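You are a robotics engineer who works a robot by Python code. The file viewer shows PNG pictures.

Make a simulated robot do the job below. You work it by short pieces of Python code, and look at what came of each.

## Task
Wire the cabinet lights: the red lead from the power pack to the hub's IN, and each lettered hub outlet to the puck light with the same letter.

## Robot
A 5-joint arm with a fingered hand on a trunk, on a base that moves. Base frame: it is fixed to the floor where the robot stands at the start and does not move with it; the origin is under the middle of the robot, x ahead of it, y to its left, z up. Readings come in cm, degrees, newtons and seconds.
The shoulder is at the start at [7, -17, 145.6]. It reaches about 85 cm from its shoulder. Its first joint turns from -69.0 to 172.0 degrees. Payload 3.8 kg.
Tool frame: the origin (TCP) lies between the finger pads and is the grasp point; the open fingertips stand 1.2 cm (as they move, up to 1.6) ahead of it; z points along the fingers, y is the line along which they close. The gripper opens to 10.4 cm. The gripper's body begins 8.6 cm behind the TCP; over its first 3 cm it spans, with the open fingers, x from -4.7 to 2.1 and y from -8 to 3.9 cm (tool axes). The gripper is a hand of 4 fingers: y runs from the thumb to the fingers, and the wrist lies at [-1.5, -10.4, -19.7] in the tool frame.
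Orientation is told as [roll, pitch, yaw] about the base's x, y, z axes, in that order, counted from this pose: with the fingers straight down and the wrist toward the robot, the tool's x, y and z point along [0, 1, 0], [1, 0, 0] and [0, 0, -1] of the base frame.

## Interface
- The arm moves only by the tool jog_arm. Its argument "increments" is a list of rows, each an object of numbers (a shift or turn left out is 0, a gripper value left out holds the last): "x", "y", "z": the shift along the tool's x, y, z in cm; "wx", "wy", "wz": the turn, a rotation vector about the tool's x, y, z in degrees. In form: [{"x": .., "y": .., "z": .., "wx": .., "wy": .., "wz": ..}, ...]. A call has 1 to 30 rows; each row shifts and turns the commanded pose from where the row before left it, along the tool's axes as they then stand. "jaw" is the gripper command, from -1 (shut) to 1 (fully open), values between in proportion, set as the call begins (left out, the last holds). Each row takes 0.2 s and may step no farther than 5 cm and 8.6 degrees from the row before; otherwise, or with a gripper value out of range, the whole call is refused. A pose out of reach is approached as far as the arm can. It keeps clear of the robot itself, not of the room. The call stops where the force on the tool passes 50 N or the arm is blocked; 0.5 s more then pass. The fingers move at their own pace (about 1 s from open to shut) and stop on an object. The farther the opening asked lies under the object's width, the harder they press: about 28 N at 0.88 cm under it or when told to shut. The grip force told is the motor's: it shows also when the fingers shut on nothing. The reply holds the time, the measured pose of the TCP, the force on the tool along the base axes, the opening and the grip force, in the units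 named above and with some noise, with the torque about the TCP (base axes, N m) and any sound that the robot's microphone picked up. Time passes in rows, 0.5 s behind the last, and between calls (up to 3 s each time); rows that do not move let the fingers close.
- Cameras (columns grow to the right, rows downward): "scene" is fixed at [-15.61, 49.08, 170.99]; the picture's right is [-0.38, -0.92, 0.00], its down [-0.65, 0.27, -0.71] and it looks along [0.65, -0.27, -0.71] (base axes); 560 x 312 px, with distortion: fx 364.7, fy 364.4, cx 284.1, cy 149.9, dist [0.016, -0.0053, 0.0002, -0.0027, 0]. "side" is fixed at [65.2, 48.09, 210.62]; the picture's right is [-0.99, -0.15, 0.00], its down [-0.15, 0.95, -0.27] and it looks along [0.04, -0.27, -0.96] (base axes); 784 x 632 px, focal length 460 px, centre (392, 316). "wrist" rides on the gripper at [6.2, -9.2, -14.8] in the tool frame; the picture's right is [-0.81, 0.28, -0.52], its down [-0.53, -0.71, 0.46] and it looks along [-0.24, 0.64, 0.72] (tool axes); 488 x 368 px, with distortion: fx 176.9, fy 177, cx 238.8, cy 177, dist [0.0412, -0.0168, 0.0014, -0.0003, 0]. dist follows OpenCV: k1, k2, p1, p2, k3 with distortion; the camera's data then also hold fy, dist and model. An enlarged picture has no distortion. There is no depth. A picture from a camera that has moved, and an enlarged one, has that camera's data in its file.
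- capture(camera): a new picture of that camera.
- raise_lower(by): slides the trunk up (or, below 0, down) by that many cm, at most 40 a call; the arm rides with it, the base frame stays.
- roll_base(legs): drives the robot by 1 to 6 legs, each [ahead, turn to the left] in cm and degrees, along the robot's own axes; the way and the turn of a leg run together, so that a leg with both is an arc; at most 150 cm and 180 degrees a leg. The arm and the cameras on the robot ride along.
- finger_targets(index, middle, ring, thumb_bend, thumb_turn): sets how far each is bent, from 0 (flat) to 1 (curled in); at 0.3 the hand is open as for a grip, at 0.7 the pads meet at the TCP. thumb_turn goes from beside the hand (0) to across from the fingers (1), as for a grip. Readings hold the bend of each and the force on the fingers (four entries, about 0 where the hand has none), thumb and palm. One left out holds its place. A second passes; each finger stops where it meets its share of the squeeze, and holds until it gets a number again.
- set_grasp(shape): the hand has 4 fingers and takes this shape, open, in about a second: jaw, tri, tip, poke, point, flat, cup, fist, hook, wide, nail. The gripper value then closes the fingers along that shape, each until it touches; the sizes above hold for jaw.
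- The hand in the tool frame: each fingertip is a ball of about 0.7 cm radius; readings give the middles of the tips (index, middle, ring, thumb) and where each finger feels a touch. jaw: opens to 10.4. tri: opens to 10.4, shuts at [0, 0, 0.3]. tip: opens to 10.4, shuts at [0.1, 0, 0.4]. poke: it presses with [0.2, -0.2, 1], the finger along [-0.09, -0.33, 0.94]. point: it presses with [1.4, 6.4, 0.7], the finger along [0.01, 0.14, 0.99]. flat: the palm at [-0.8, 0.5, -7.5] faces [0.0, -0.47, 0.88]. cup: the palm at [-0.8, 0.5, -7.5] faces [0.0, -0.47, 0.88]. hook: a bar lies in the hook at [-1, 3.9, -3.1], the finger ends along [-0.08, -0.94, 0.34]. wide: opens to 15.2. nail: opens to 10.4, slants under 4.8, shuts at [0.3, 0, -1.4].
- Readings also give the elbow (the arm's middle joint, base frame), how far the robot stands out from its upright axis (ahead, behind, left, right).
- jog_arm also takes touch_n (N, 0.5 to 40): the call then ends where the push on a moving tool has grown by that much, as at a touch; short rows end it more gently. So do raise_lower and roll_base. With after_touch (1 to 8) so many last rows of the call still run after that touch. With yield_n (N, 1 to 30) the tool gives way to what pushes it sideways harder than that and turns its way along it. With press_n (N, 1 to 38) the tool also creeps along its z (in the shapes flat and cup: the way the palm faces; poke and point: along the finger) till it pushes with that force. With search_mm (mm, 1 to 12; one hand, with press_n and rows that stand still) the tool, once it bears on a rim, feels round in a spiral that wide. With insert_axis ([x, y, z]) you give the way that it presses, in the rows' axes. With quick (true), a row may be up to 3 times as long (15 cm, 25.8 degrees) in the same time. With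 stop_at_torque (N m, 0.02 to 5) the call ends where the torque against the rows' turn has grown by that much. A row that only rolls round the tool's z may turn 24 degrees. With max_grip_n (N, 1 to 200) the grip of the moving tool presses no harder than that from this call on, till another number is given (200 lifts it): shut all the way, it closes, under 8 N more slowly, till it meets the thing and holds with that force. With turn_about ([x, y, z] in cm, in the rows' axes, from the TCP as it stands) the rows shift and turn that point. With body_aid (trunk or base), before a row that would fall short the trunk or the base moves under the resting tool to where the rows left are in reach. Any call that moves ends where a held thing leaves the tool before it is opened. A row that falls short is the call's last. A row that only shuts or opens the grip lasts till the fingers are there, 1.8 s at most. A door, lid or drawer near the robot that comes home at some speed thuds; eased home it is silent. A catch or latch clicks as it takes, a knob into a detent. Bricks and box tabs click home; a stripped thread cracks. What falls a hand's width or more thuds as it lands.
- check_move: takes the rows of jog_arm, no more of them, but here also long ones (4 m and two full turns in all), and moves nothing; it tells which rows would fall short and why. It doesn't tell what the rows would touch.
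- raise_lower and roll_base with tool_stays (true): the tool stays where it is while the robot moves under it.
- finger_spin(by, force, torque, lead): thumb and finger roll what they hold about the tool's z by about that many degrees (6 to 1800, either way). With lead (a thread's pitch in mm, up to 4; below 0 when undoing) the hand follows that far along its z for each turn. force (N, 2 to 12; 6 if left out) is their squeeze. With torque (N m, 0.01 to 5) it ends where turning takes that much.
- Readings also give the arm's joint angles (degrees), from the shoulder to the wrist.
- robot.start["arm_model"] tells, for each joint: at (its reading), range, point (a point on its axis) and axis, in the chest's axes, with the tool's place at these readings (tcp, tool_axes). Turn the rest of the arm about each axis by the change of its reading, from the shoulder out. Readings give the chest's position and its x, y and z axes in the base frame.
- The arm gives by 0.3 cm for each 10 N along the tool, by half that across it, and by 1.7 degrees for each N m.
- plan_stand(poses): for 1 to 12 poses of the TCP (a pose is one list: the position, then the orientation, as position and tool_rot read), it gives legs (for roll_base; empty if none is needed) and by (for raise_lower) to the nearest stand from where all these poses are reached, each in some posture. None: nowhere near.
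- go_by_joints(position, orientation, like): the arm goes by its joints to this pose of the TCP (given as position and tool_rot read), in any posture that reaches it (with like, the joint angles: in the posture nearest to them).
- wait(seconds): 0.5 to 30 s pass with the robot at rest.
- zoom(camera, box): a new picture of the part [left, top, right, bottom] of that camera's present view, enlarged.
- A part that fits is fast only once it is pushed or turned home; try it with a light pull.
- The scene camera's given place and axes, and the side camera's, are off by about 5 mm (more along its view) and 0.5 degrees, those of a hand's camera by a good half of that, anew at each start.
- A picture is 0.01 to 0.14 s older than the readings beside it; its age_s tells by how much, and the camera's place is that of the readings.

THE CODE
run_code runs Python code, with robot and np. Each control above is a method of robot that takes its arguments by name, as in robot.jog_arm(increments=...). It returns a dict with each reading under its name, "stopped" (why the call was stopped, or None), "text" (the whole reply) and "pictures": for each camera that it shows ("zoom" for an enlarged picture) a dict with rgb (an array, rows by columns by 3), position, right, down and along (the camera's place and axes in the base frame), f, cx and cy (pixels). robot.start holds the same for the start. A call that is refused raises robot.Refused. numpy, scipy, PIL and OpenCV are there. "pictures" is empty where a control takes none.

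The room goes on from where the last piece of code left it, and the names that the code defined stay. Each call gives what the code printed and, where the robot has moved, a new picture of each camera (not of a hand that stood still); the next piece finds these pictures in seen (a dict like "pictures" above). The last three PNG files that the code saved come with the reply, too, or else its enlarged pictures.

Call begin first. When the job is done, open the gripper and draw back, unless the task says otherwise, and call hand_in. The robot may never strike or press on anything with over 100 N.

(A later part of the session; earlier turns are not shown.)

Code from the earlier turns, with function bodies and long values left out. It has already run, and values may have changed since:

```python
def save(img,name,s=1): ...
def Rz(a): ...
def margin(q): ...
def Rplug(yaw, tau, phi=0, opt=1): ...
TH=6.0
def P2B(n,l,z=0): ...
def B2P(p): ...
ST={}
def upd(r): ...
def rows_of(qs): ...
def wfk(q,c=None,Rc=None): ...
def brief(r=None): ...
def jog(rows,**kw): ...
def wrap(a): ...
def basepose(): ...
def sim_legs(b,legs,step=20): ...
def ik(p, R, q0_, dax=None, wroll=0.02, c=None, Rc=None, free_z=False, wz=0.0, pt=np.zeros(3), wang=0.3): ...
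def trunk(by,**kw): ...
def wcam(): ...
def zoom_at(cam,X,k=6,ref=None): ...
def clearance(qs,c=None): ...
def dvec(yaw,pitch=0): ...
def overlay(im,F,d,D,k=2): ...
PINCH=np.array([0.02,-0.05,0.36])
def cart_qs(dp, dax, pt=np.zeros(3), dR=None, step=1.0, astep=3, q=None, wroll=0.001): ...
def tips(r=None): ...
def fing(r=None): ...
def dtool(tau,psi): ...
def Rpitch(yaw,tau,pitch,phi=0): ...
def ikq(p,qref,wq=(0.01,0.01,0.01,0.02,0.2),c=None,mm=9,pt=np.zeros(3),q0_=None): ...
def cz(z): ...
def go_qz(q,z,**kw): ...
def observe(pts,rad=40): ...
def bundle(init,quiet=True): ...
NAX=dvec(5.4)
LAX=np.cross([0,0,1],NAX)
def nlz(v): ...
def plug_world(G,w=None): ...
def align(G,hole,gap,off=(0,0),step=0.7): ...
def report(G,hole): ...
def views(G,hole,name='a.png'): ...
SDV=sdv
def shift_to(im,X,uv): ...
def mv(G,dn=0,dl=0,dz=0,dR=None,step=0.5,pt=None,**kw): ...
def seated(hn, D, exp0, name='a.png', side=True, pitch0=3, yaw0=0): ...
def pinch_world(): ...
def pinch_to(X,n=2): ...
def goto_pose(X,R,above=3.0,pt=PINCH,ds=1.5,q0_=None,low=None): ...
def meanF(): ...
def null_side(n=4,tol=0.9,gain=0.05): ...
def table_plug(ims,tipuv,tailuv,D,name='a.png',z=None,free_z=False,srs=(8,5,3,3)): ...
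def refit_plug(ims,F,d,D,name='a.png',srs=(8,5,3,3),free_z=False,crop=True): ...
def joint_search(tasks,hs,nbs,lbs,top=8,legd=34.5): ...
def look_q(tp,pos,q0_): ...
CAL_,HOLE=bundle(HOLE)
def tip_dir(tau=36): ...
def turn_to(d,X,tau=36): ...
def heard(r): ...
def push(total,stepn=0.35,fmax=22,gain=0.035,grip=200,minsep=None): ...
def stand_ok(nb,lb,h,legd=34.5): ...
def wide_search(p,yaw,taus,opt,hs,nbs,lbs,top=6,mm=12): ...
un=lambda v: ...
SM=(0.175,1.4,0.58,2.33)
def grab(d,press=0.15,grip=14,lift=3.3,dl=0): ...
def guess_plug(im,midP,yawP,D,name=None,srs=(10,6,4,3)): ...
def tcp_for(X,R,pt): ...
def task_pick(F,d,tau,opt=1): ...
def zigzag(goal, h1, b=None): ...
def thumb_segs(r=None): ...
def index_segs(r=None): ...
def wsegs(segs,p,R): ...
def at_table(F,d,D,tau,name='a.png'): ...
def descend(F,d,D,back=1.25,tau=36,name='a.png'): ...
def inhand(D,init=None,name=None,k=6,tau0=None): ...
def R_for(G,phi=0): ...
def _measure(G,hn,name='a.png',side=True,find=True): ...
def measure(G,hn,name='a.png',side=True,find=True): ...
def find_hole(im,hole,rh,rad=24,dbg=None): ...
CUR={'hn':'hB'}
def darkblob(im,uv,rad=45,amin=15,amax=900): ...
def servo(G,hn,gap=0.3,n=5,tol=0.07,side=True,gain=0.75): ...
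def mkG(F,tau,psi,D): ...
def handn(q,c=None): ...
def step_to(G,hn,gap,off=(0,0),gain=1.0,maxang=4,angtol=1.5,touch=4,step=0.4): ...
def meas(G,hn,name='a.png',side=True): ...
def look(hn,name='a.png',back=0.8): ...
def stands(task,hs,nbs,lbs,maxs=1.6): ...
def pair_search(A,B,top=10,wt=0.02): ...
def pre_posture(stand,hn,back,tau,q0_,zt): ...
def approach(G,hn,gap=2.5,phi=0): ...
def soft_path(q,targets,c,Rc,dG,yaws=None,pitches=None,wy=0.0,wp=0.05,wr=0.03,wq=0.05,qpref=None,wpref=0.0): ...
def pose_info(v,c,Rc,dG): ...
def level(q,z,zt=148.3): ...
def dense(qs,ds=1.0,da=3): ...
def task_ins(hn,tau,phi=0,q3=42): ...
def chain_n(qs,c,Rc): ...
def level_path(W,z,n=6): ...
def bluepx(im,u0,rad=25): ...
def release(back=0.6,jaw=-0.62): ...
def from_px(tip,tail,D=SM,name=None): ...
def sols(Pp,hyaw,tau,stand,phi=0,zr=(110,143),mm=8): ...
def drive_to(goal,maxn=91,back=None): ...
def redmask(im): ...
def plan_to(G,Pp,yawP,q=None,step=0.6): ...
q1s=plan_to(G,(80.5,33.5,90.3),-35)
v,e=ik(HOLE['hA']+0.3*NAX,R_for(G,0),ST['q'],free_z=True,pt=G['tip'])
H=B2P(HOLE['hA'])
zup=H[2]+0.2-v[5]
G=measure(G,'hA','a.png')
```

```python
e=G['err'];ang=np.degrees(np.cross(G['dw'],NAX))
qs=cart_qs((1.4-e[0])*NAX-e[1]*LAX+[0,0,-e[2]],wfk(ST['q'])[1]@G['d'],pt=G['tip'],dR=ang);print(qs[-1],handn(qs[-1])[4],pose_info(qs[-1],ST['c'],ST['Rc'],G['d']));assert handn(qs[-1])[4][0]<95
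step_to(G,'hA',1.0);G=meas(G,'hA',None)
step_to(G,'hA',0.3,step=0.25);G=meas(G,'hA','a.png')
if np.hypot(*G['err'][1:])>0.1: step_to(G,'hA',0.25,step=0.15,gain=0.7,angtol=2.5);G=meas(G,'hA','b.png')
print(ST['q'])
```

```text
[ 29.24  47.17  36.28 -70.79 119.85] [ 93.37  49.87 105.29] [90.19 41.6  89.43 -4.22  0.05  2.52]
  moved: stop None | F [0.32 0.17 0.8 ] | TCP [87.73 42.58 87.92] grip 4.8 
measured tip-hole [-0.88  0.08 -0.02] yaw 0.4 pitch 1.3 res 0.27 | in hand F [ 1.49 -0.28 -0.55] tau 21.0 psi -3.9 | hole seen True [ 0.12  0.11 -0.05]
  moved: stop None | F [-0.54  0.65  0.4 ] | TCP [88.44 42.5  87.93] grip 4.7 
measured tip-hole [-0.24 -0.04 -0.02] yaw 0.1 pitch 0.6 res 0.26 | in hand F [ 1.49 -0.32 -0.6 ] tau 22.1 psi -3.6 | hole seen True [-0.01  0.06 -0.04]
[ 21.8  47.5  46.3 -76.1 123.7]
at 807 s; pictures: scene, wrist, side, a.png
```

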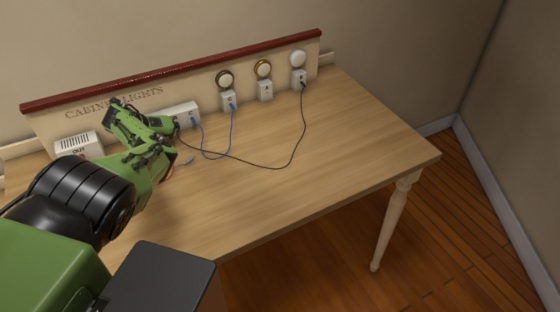

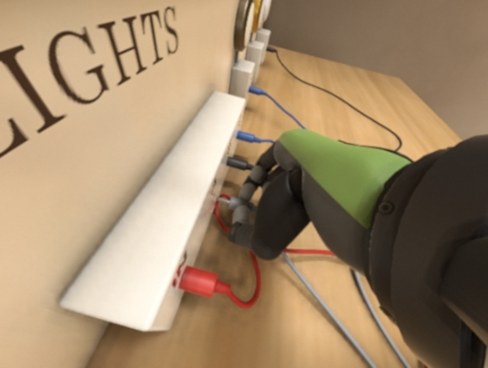

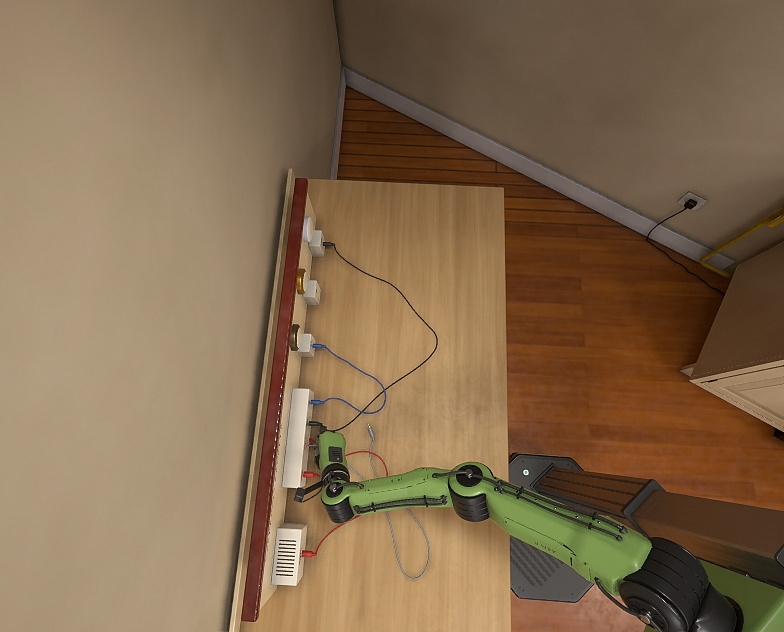

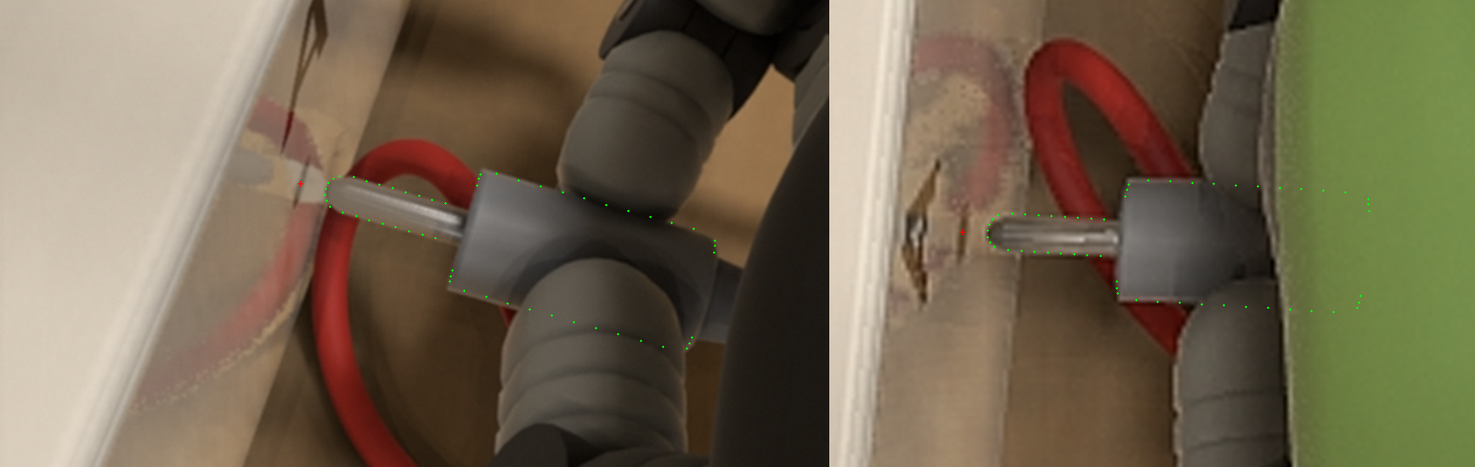

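```python
mv(G,0.84,0.02,0.0,step=0.15,touch_n=3)
look('hA','a.png',back=0.6);print(ST['q'])
```

```text
moved: stop None | F [-4.01  0.08  0.  ] | TCP [89.13 42.42 87.84] grip 7.9 
[ 24.1  47.4  42.9 -73.5 123.1]
at 809 s; pictures: scene, wrist, side, a.png
```

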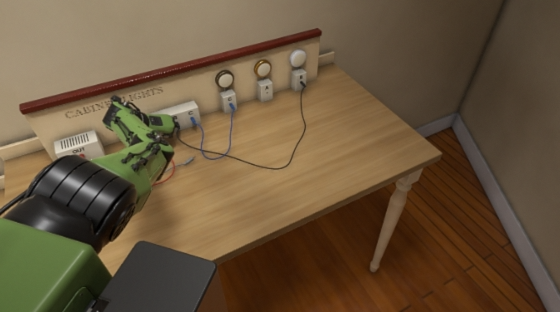

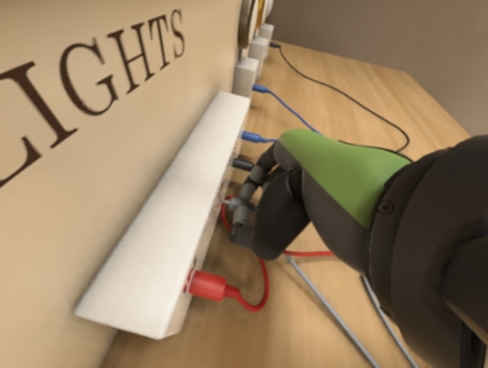

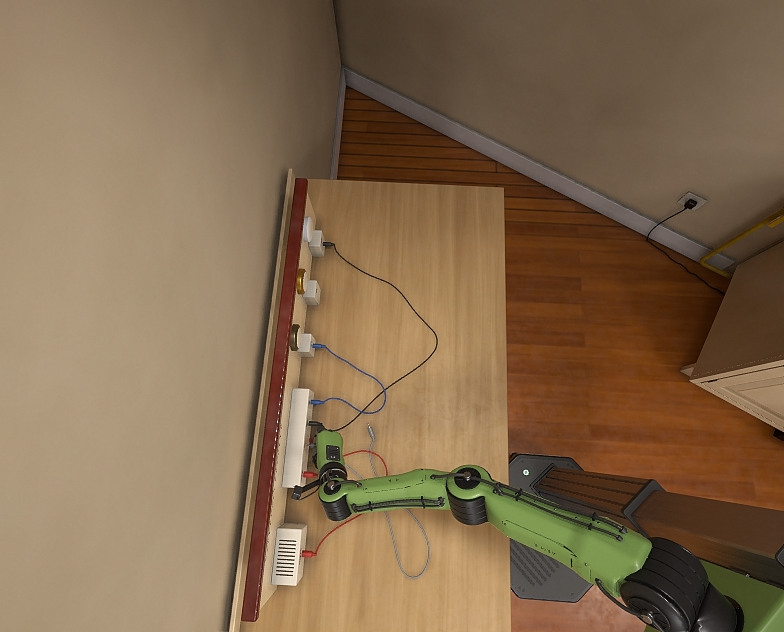

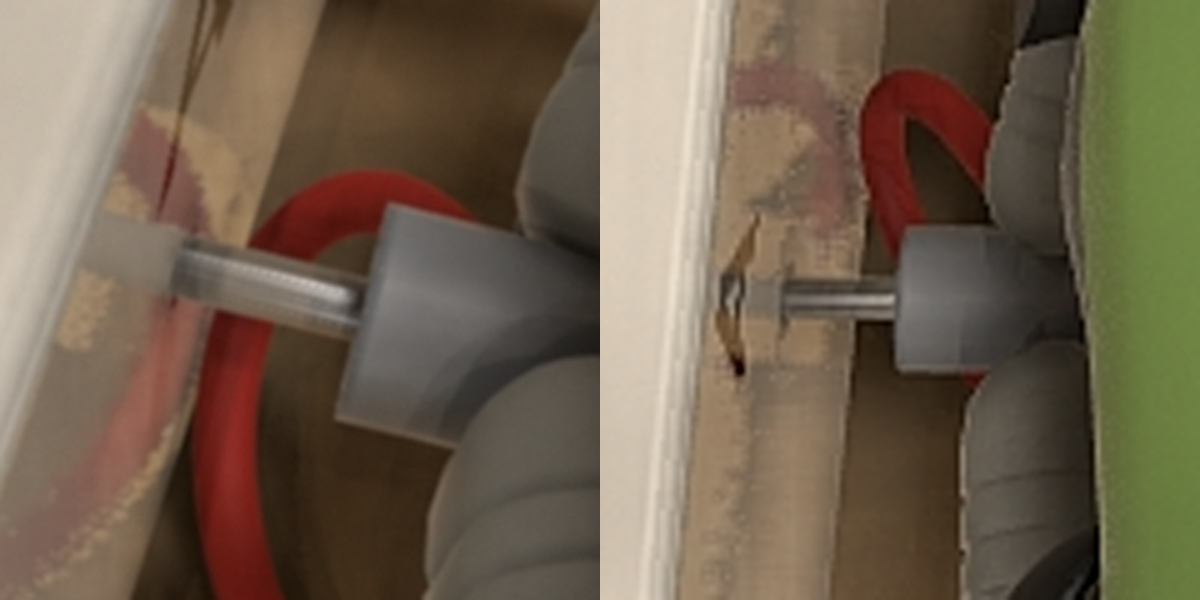

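```python
r=jog([{}]*4,jaw=-1,max_grip_n=200);brief()
sn=push(1.8,stepn=0.3,fmax=16);print(sn,ST['q'])
if sn: push(0.15,stepn=0.15,fmax=18)
look('hA','a.png',back=0.6);
```

```text
stop: None | P [89.48 41.69 87.85] | q [ 24.   47.4  43.1 -73.5 123.1] | F [-2.2, 2.1, 0.0] T [-0.01, -0.08, 0.09] | open 0.3 grip 27.4 | base [ 10.87  66.6  132.35] 43.7
  0.30 F [-2.4   2.24 -0.7 ] TCP [89.4  42.67 87.88] grip 28.4 sep 2.15 [] 
  0.60 F [-7.11  1.27 -0.1 ] TCP [89.6  42.62 87.93] grip 28.0 sep 1.96 [] 
  0.90 F [-10.01   1.45   0.4 ] TCP [89.67 42.78 87.82] grip 27.8 sep 1.96 [] 
  1.20 F [-9.38  0.69 -0.7 ] TCP [90.16 42.65 87.9 ] grip 28.4 sep 1.99 ['heard: snap'] 
True [ 27.4  47.1  38.1 -69.6 122.6]
  0.15 F [-10.14   2.16  -0.5 ] TCP [90.22 42.78 87.95] grip 28.3 sep 1.99 []
at 815 s; pictures: scene, wrist, side, a.png
```

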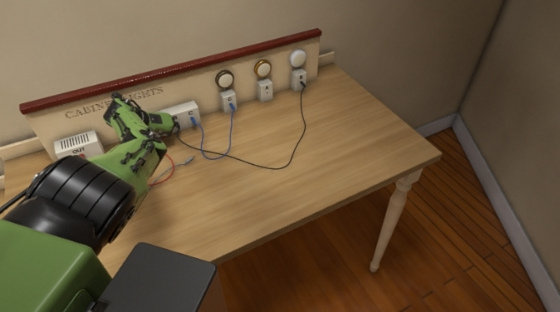

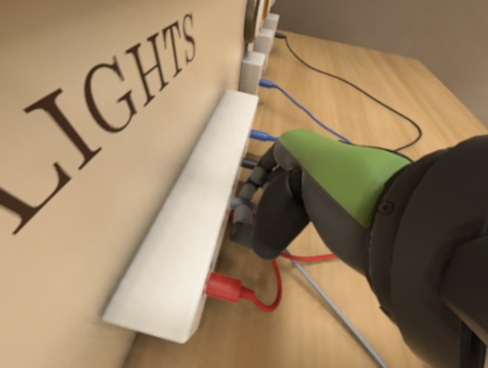

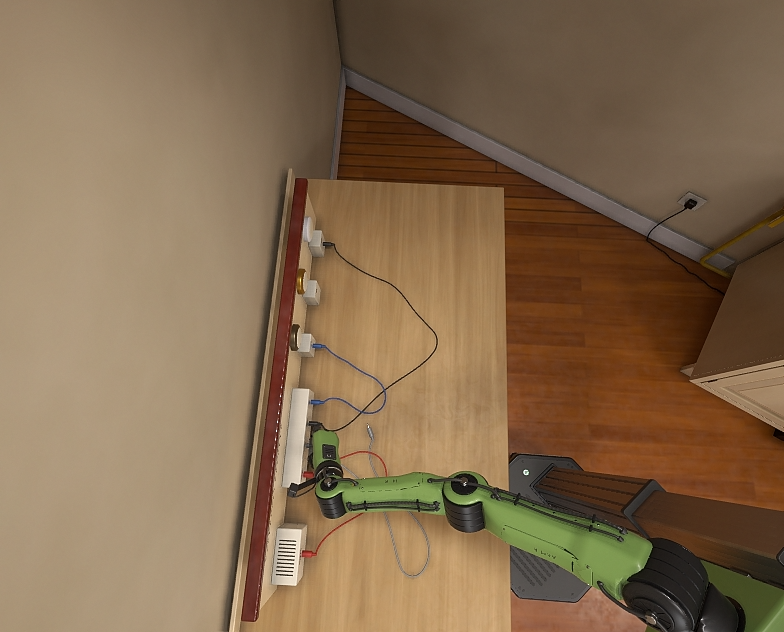

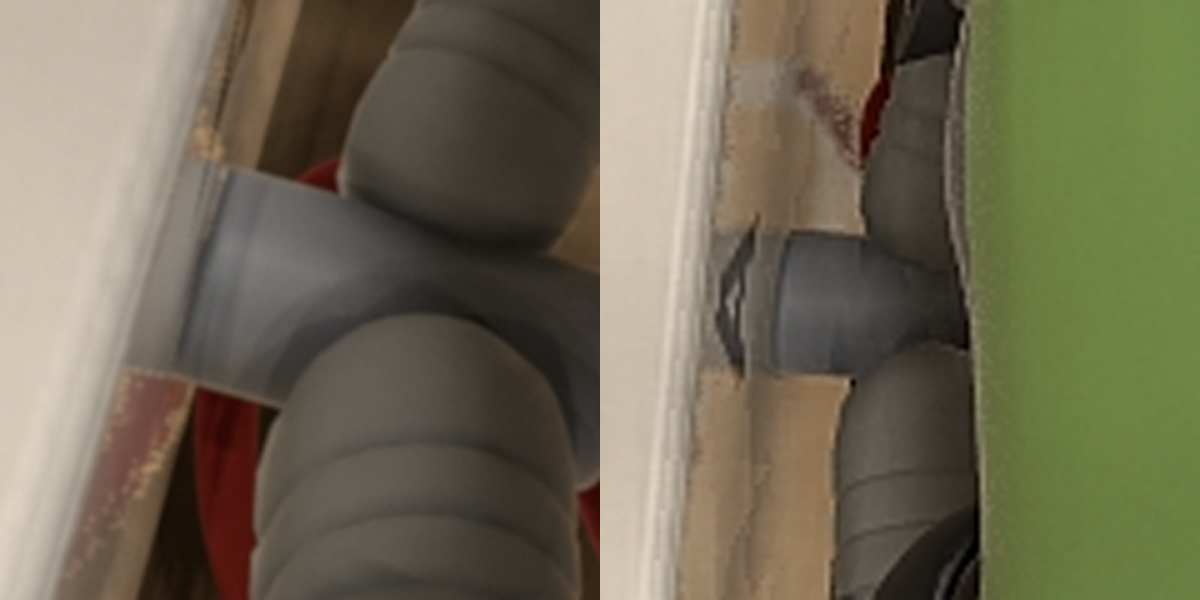

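```python
push(0.2,stepn=0.2,fmax=18)
release(0.65,jaw=-0.68)
look('hA','b.png')
trunk(10)
s=zoom_at('side',P2B(76,42,85.6),4,SDV);save(s['rgb'],'c.png')
```

```text
0.20 F [-14.68   1.99  -0.1 ] TCP [90.29 42.75 88.01] grip 28.0 sep 2.11 [] 
  moved: stop None | F [-0.13 -1.39  3.  ] | TCP [90.19 42.73 87.88] grip 27.8 
stop: None | P [90.53 41.81 87.68] | q [ 26.3  47.1  39.6 -70.3 123.2] | F [0.5, 0.9, 0.1] T [-0.01, 0.04, 0.02] | open 1.76 grip 0.0 | base [ 10.85  66.41 132.39] 43.7
stop: None | P [85.93 41.66 92.73] | q [  9.9  51.7  68.3 -91.2 129.3] | F [-0.3, 0.3, -0.2] T [0.0, -0.03, 0.0] | open 1.75 grip 0.1 | base [ 10.86  66.43 132.39] 43.7
at 823 s; pictures: scene, wrist, side, b.png, c.png
```

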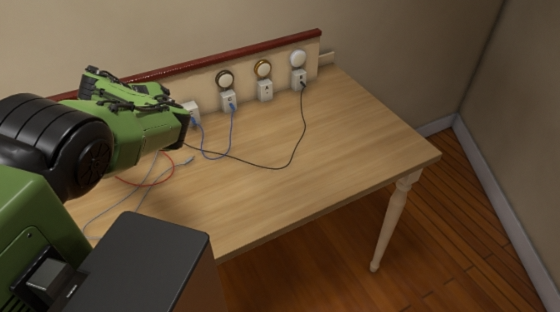

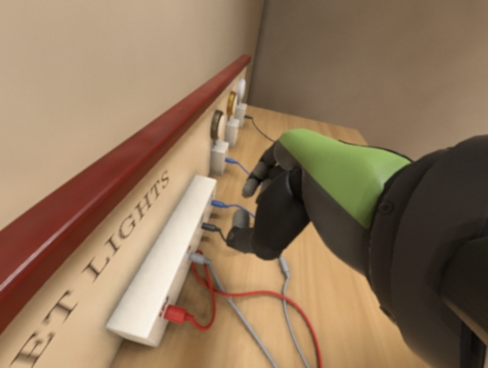

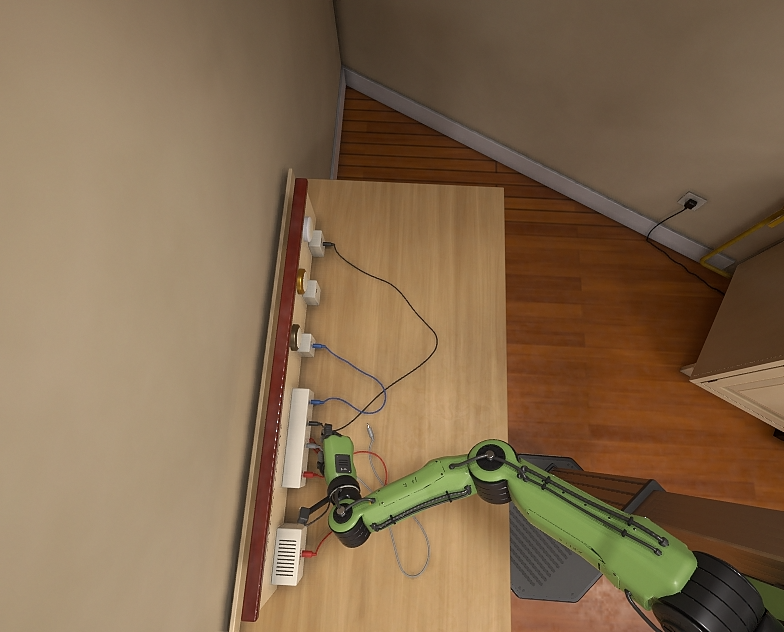

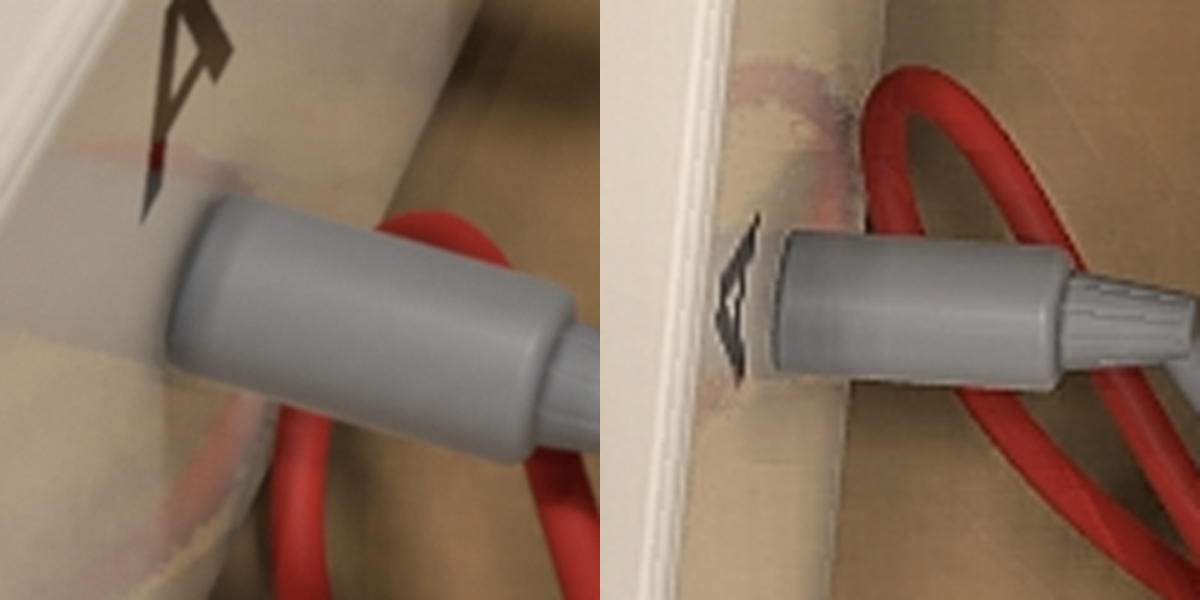

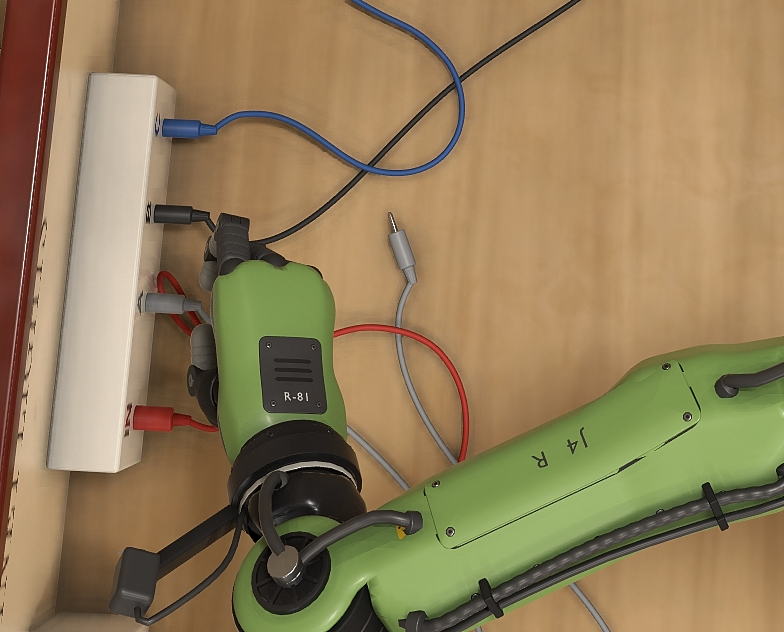

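```python
s=zoom_at('side',P2B(76,38,85.6),6,SDV)
Fg2,dg2=from_px((368.3,424.3),(372,438),name='a.png')
Pg=B2P(Fg2-1.3*dg2);print(Pg,basepose())
for yw_ in (-66,-62,-58):
    best=[]
    for tau in (26,28):
     for h in range(30,50,2):
      for nb in range(5,15,2):
        for lb in range(63,82,3):
          if not stand_ok(nb,lb,h,35): continue
          for k in sols(Pg,yw_,tau,(nb,lb,h),mm=3): best.append((-round(min(margin(k[2]),(k[2][2]-22)/2),1),round(k[0],1),tau,(nb,lb,h),round(k[1]),k[2].round(0).tolist()))
    best.sort();print(yw_,len(best))
    for k in best[:4]: print('   ',*k)
    b=basepose()
    for h in (36,38,40,42): print('   here h',h,[(round(k[1]),k[2].round(0).tolist()) for k in sols(Pg,yw_,27,(b[0],b[1],h),mm=0)])
```

```text
plug mid [71.36 45.46 85.6 ] P [75.72 37.75 85.6 ] yaw base -60.7 P -66.7 pitch -0.0 res 0.29
[75.66 37.88 85.6 ] [10.88 66.55 43.71]
-66 32
    -6.0 1.8 28 (9, 69, 40) 125 [35.0, 47.0, 35.0, -109.0, 165.0]
    -5.6 1.9 28 (9, 75, 38) 121 [36.0, 52.0, 36.0, -109.0, 158.0]
    -5.5 1.9 28 (9, 78, 38) 119 [37.0, 55.0, 33.0, -107.0, 155.0]
    -5.4 2.2 28 (9, 81, 38) 115 [38.0, 59.0, 33.0, -108.0, 151.0]
   here h 36 []
   here h 38 [(128, [33.0, 42.0, 39.0, -110.0, 168.0])]
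   here h 40 [(131, [34.0, 42.0, 29.0, -103.0, 169.0])]
   here h 42 []
-62 66
    -7.6 1.9 28 (9, 81, 36) 117 [36.0, 56.0, 37.0, -107.0, 150.0]
    -7.0 1.9 26 (9, 78, 36) 119 [36.0, 53.0, 37.0, -108.0, 151.0]
    -6.8 1.8 28 (9, 72, 38) 124 [33.0, 48.0, 39.0, -108.0, 160.0]
    -6.8 1.9 26 (9, 81, 36) 116 [38.0, 57.0, 36.0, -107.0, 147.0]
   here h 36 []
   here h 38 [(129, [30.0, 41.0, 41.0, -109.0, 166.0])]
   here h 40 [(132, [31.0, 41.0, 32.0, -101.0, 167.0])]
   here h 42 []
-58 91
    -8.7 1.8 26 (9, 75, 36) 124 [32.0, 49.0, 39.0, -105.0, 153.0]
    -8.7 1.8 28 (9, 72, 38) 126 [30.0, 47.0, 39.0, -104.0, 159.0]
    -8.4 1.7 26 (9, 66, 40) 128 [31.0, 43.0, 39.0, -106.0, 162.0]
    -8.1 1.8 28 (7, 72, 40) 122 [33.0, 50.0, 38.0, -106.0, 156.0]
   here h 36 []
   here h 38 [(130, [27.0, 41.0, 45.0, -107.0, 164.0])]
   here h 40 [(133, [28.0, 41.0, 35.0, -100.0, 166.0])]
   here h 42 [(135, [30.0, 41.0, 26.0, -94.0, 166.0])]
at 823 s; pictures: a.png
```

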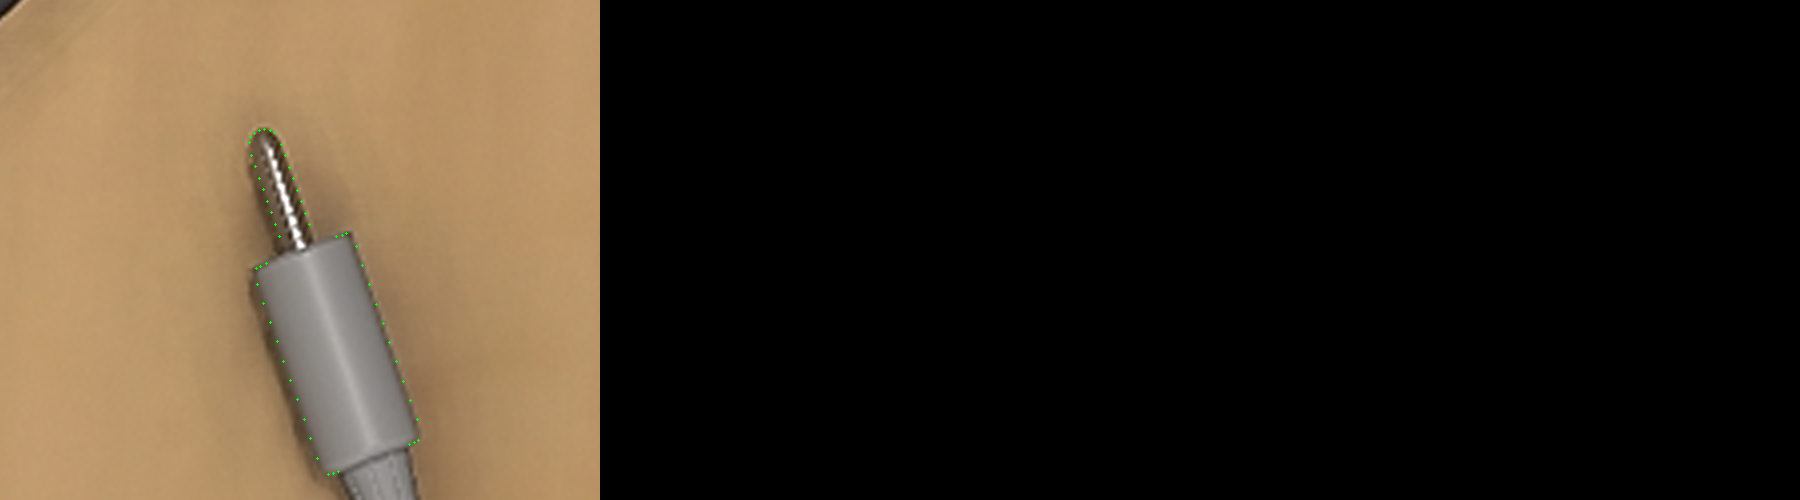

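```python
B=stands(task_ins('A',26,0,55),range(0,35,3),range(18,30,2),range(30,64,2),2.0)
for k in B[:10]: print(round(k[0],2),k[1:])
print([ (round(k[0],2),k[1:4]) for k in B if k[3]>=48][:12])
```

```text
1.02 (21, 28, 44, [(np.float64(135.9), [7.0, 44.0, 67.0, -66.0, 118.0])])
1.04 (24, 28, 40, [(np.float64(135.8), [3.0, 44.0, 73.0, -71.0, 123.0])])
1.04 (24, 28, 38, [(np.float64(133.9), [3.0, 44.0, 79.0, -77.0, 123.0])])
1.05 (21, 28, 42, [(np.float64(134.2), [6.0, 44.0, 73.0, -71.0, 119.0])])
1.06 (21, 28, 46, [(np.float64(137.4), [8.0, 44.0, 60.0, -60.0, 117.0])])
1.06 (27, 28, 34, [(np.float64(133.4), [0.0, 44.0, 84.0, -82.0, 127.0])])
1.06 (27, 28, 36, [(np.float64(135.5), [-0.0, 44.0, 78.0, -76.0, 127.0])])
1.06 (27, 26, 38, [(np.float64(136.0), [4.0, 44.0, 70.0, -71.0, 124.0])])
1.07 (30, 26, 34, [(np.float64(135.8), [1.0, 44.0, 75.0, -76.0, 129.0])])
1.07 (30, 28, 32, [(np.float64(134.9), [-3.0, 44.0, 83.0, -82.0, 131.0])])
[(np.float64(1.09), (18, 28, 48)), (np.float64(1.19), (15, 28, 48)), (np.float64(1.19), (15, 28, 50)), (np.float64(1.28), (18, 26, 48)), (np.float64(1.31), (12, 28, 50)), (np.float64(1.33), (12, 28, 48)), (np.float64(1.39), (15, 26, 48)), (np.float64(1.4), (15, 26, 50)), (np.float64(1.48), (9, 28, 50)), (np.float64(1.5), (18, 24, 48)), (np.float64(1.55), (12, 26, 50)), (np.float64(1.56), (9, 28, 48))]
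at 823 s; pictures: none, as the robot has not moved
```

```python
def carry_q(q,T,yaw,c,Rc,d,wy=0.02):
    p,R=wfk(q,c,Rc);P0=p+R@PINCH;n=max(1,int(np.ceil(np.linalg.norm(T-P0)/1.5)))
    y0=pose_info(q,c,Rc,d)[3];dy=np.clip(wrap(yaw-y0),-25,25);n=max(n,int(abs(dy)/4)+1);ts=np.linspace(0,1,n+1)[1:]
    return soft_path(q,[P0+(T-P0)*t for t in ts],c,Rc,d,yaws=y0+dy*ts,wy=wy,wp=0.1,wr=0.04,wq=0.03)
def sim_route(route,b,q,zt,d,zh=92.5,verbose=True):
    for leg,tg,yaw in route:
        qs,info=carry_q(q,P2B(tg[0],tg[1],zh),yaw,P2B(b[0],b[1],zt),Rz(b[2]+TH),d);q=qs[-1];i0=info[-1]
        if leg: b=sim_legs(b,[leg])[-1]
        i1=pose_info(q,P2B(b[0],b[1],zt),Rz(b[2]+TH),d)
        E=wfk(q,P2B(b[0],b[1],zt),Rz(b[2]+TH))
        if verbose: print(leg,'base',b.round(0),'q',q.round(0),'m %.0f'%min(margin(k) for k in qs),'hand',i0.round(0),'->',i1[[0,1,3]].round(0))
    return b,q
route=[(None,(73,28),-55),([-8,0],(68,24),-45),([-9,0],(63,21),-40),([-9,0],(59,18),-30),
 ([0,-10],(56,19),-20),([0,-10],(57,18),-15),([0,-10],(57,17),-10),([0,-10],(57,16),-10),([0,-9],(57,15),-10),
 ([8,0],(54,9),-15),([8,0],(57,5),-15),([8,0],(60,2),-10),([7,0],(64,0),-5),([6.6,0],(68,-1),0),
 ([0,11],(70,-5),0),([0,11],(72,-7),0),([0,10],(75,-8),0),(None,(80,1),0)]
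b0=np.array([10.2,66,39.]);k=sols(Pg,-62,27,b0,mm=0)[0];print(k[1:3])
for zt in (k[1]+7,):
    bE,qE=sim_route(route,b0,k[2],zt,dtool(27,0))
```

```text
(np.float64(128.34546472388362), array([  31.02,   41.8 ,   39.93, -108.72,  165.87]))
None base [10. 66. 39.] q [  30.   48.   27. -100.  159.] m 6 hand [ 73.  28.  92. -64.   0.  -6.] -> [ 73.  28. -64.]
[-8, 0] base [ 4. 61. 39.] q [  26.   50.   23. -103.  159.] m 12 hand [ 68.  24.  92. -69.   1. -14.] -> [ 62.  19. -69.]
[-9, 0] base [-3. 55. 39.] q [  30.   49.   22. -103.  160.] m 12 hand [ 63.  21.  92. -69.   0. -11.] -> [ 56.  15. -69.]
[-9, 0] base [-10.  50.  39.] q [  30.   47.   28. -103.  160.] m 12 hand [ 59.  18.  92. -65.  -0.  -7.] -> [ 52.  12. -65.]
[0, -10] base [-10.  50.  29.] q [  34.   44.   31. -103.  160.] m 12 hand [ 56.  19.  92. -60.  -3.  -1.] -> [ 50.   8. -70.]
[0, -10] base [-10.  50.  19.] q [ 27.  38.  56. -99. 154.] m 12 hand [ 57.  18.  93. -46.  -1.  11.] -> [ 50.   7. -56.]
[0, -10] base [-10.  50.   9.] q [ 23.  33.  70. -86. 128.] m 16 hand [ 57.  17.  93. -18.  -1.  16.] -> [ 50.   6. -28.]
[0, -10] base [-10.  50.  -1.] q [ 25.  26.  70. -71.  94.] m 29 hand [57. 16. 93. 10.  0. 12.] -> [50.  5.  0.]
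[0, -9] base [-10.  50. -10.] q [ 33.  16.  62. -62.  74.] m 39 hand [57. 15. 93. 22.  1. 11.] -> [51.  5. 13.]
[8, 0] base [ -2.  48. -10.] q [ 36.  12.  57. -57.  65.] m 35 hand [54.  9. 93. 23.  1.  9.] -> [62.  8. 23.]
[8, 0] base [  6.  47. -10.] q [ 27.  16.  71. -60.  67.] m 35 hand [57.  5. 92. 21.  0.  5.] -> [65.  4. 21.]
[8, 0] base [ 14.  45. -10.] q [ 19.  20.  82. -65.  74.] m 39 hand [60.  2. 92. 16.  0.  5.] -> [68.  1. 16.]
[7, 0] base [ 21.  44. -10.] q [ 12.  23.  90. -68.  80.] m 43 hand [64. -0. 92. 13.  0.  4.] -> [71. -1. 13.]
[6.6, 0] base [ 27.  43. -10.] q [  7.  25.  96. -69.  82.] m 46 hand [68. -1. 92. 12. -0.  3.] -> [75. -2. 12.]
[0, 11] base [27. 43.  1.] q [ -0.  31. 101. -69.  91.] m 43 hand [70. -5. 92.  8. -0.  2.] -> [78.  4. 19.]
[0, 11] base [27. 43. 12.] q [ -9.  45.  99. -72. 114.] m 43 hand [72. -7. 92.  0. -0. -2.] -> [81.  3. 11.]
[0, 10] base [27. 43. 22.] q [-18.  55.  95. -75. 134.] m 38 hand [75. -8. 92. -6.  0. -8.] -> [83.  1.  4.]
None base [27. 43. 22.] q [-22.  55.  99. -82. 141.] m 31 hand [80.  1. 92. -2.  0. -8.] -> [80.  1. -2.]
at 823 s; pictures: none, as the robot has not moved
```

```python
CUR['hn']=None
r=upd(robot.roll_base(legs=[[0,-4.4]]));brief();print(basepose())
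jog([{}]*3,jaw=-0.62,max_grip_n=11)
hy=-61.5+TH;X=Fg2-1.3*dg2;X[2]=85.8
v,e=ik(X,Rplug(hy,27.5),[31,42,37,-105,166],free_z=True,pt=PINCH);print(v,e,ST['c'][2]+v[5],margin(v[:5]))
```

```text
stop: None | P [ 83.77  35.79 102.85] | q [ 10.   51.6  68.  -91.  129.2] | F [-0.3, 0.1, -0.9] T [0.01, 0.0, 0.0] | open 1.75 grip 0.1 | base [ 10.98  66.43 142.41] 39.2
[10.98 66.43 39.24]
[  29.83   41.13   36.85 -104.51  166.91  -11.87] 2.644071628310485e-10 130.6164685461354 5.091879750515346
at 825 s; pictures: scene, wrist, side
```

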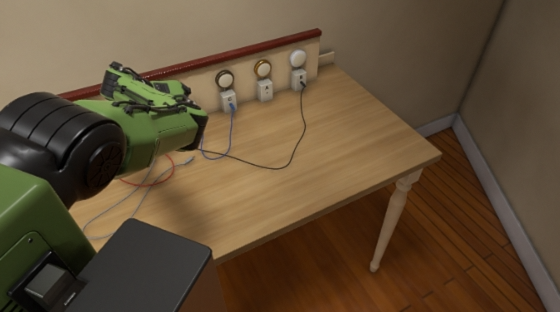

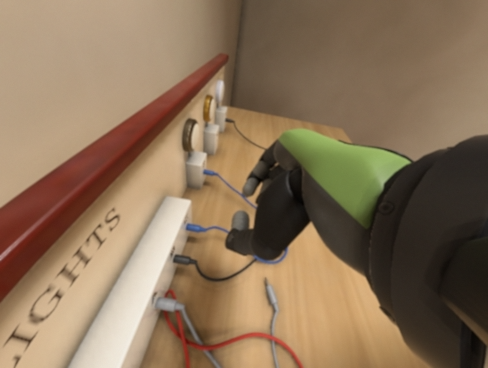

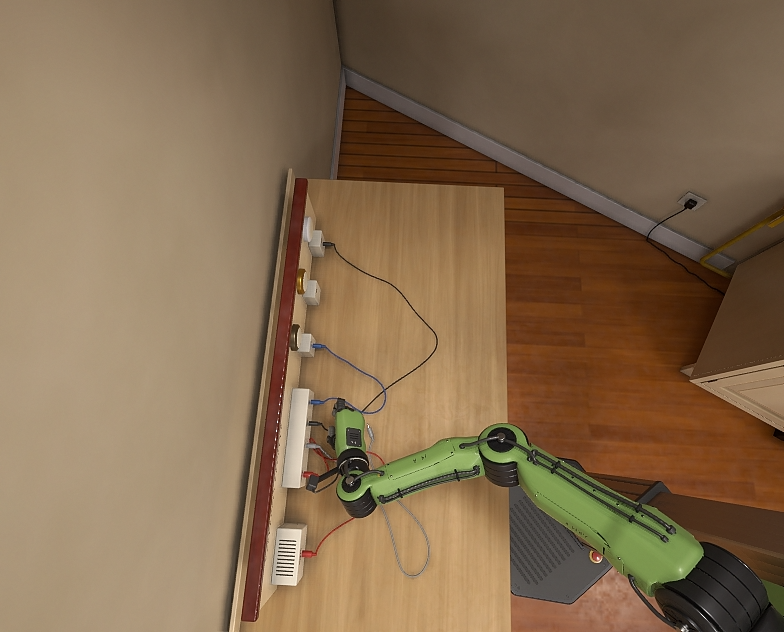

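```python
goto_pose(X,Rplug(hy,27.5),above=2.0,q0_=v[:5],low=92)
print(pose_info(ST['q'],ST['c'],ST['Rc'],dtool(27.5,0)),B2P(X))
F2,d2=at_table(Fg2,dg2,SM,27.5,'b.png')
s3=zoom_at('side',Fg2,6,SDV);save(overlay(s3,Fg2,dg2,SM,2)[332:932,484:1084],'c.png')
```

```text
plan q [  29.8   41.1   36.9 -104.5  166.9] trunk 130.6 via 142.5 clearance [ 87.07  96.94 113.05]
stop: None | P [75.78 37.44 86.37] | q [  29.5   41.    36.9 -104.2  167.1] | F [-0.1, 0.3, 0.0] T [0.01, 0.01, -0.01] | open 1.95 grip 0.0 | base [ 10.89  66.58 132.77] 39.2
[ 75.61  37.81  87.7  -61.38   0.12   0.02] [75.66 37.88 85.8 ]
plug mid [71.4  45.48 85.6 ] P [75.77 37.76 85.6 ] yaw base -60.0 P -66.0 pitch -0.0 res 0.55
pinch behind front 1.25, left -0.05, above axis 2.17, yaw err 4.6, roll -0.1
at 835 s; pictures: scene, wrist, side, b.png, c.png
```

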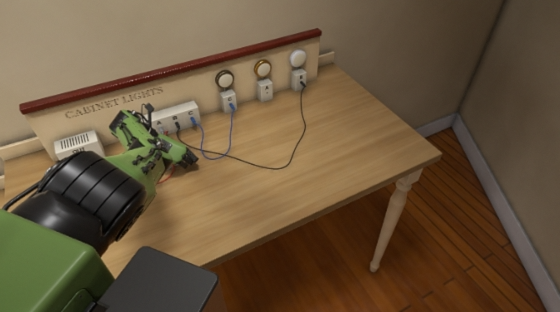

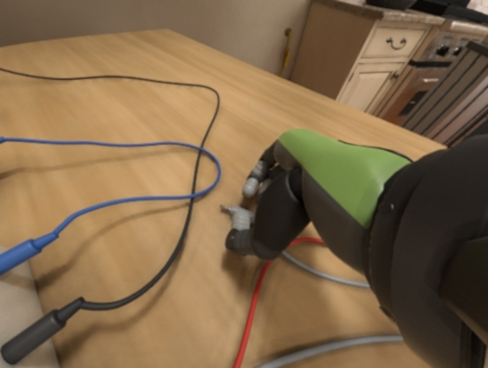

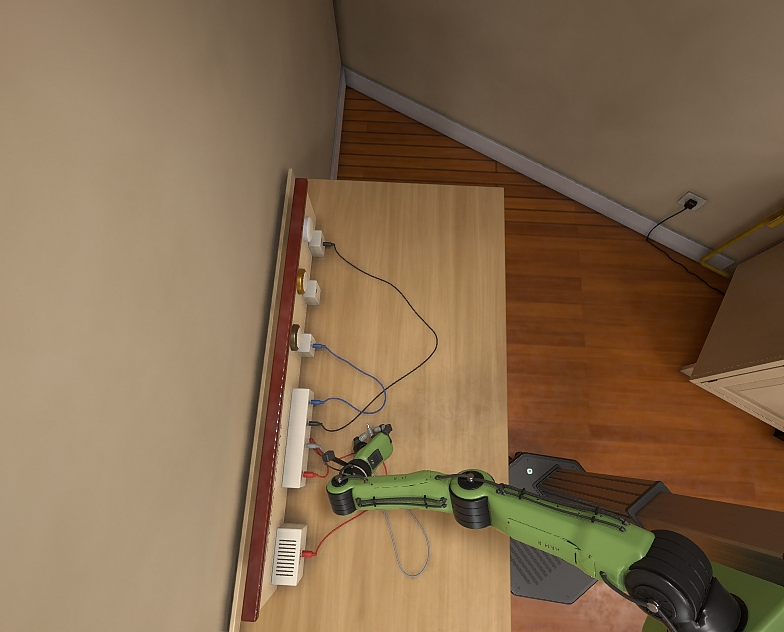

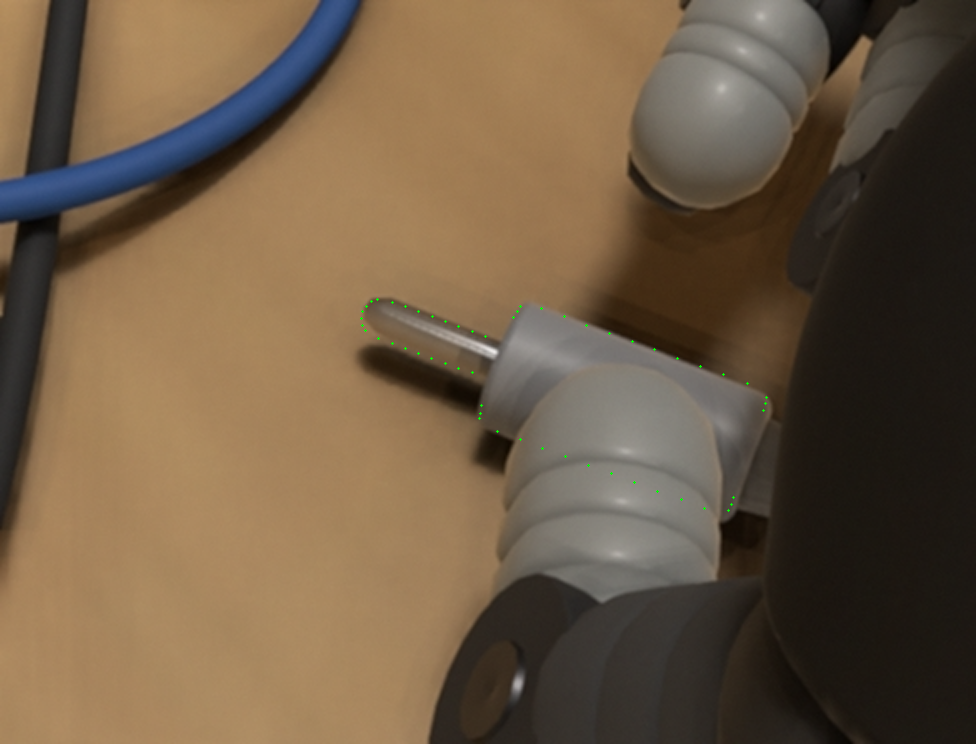

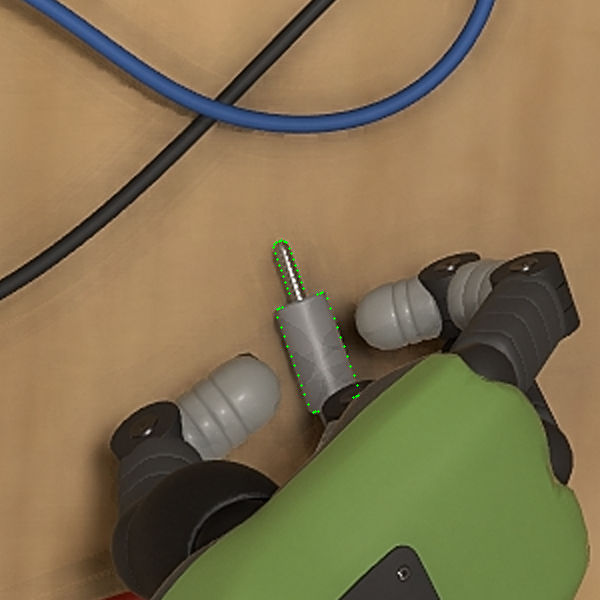

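```python
r=trunk(-2.6,touch_n=2);print(r['stopped'],tips(),r['finger forces'],r['ft_force'])
assert tips()[:,2].max()<86.15
r=jog([{}]*7,jaw=-1,max_grip_n=12);brief();fing()
r=trunk(2.5);brief();fing()
G=inhand(SM,mkG([1.4,-0.15,-0.55],27,2,SM),'a.png')
```

```text
the force on the tool changed by as much as was asked; the commanded pose is now the measured one [[69.81 44.42 85.84]
 [72.52 46.5  85.93]] [0.1, 0.0, 0.0, 0.0, 1.3, 0.0] [0.1, -0.4, 1.8]
stop: None | P [75.66 37.31 84.52] | q [  29.5   41.    37.  -104.4  167.1] | F [0.6, -0.1, 1.2] T [0.01, 0.03, 0.0] | open 0.62 grip 5.7 | base [ 10.88  66.55 130.85] 39.2
   grip 5.7 open 0.62 ff [4.4, 0.0, 0.1, 0.0, 4.5, 0.1] tips [0.4, 0.92, -1.4] [0.3, -1.24, -1.47] touch [[0.27, 0.38, -1.19], None, None, [0.19, -0.68, -1.38]]
stop: None | P [75.95 37.47 86.96] | q [  29.3   41.    37.3 -104.6  167.1] | F [0.3, -0.1, 0.4] T [-0.02, 0.0, 0.01] | open 0.61 grip 5.1 | base [ 10.94  66.47 133.23] 39.2
   grip 5.1 open 0.61 ff [4.0, 0.0, 0.0, 0.0, 4.1, 0.1] tips [0.4, 0.92, -1.4] [0.2, -1.36, -1.47] touch [[0.45, 0.4, -1.11], None, None, [0.27, -0.69, -1.27]]
in hand: F [ 1.34 -0.28 -0.67] tau 27.4 psi 0.5 res 0.50 pinch behind front 1.28 off axis [ 0.09  0.12 -0.17] tip px [-126.55  128.17]
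at 840 s; pictures: scene, wrist, side, a.png
```

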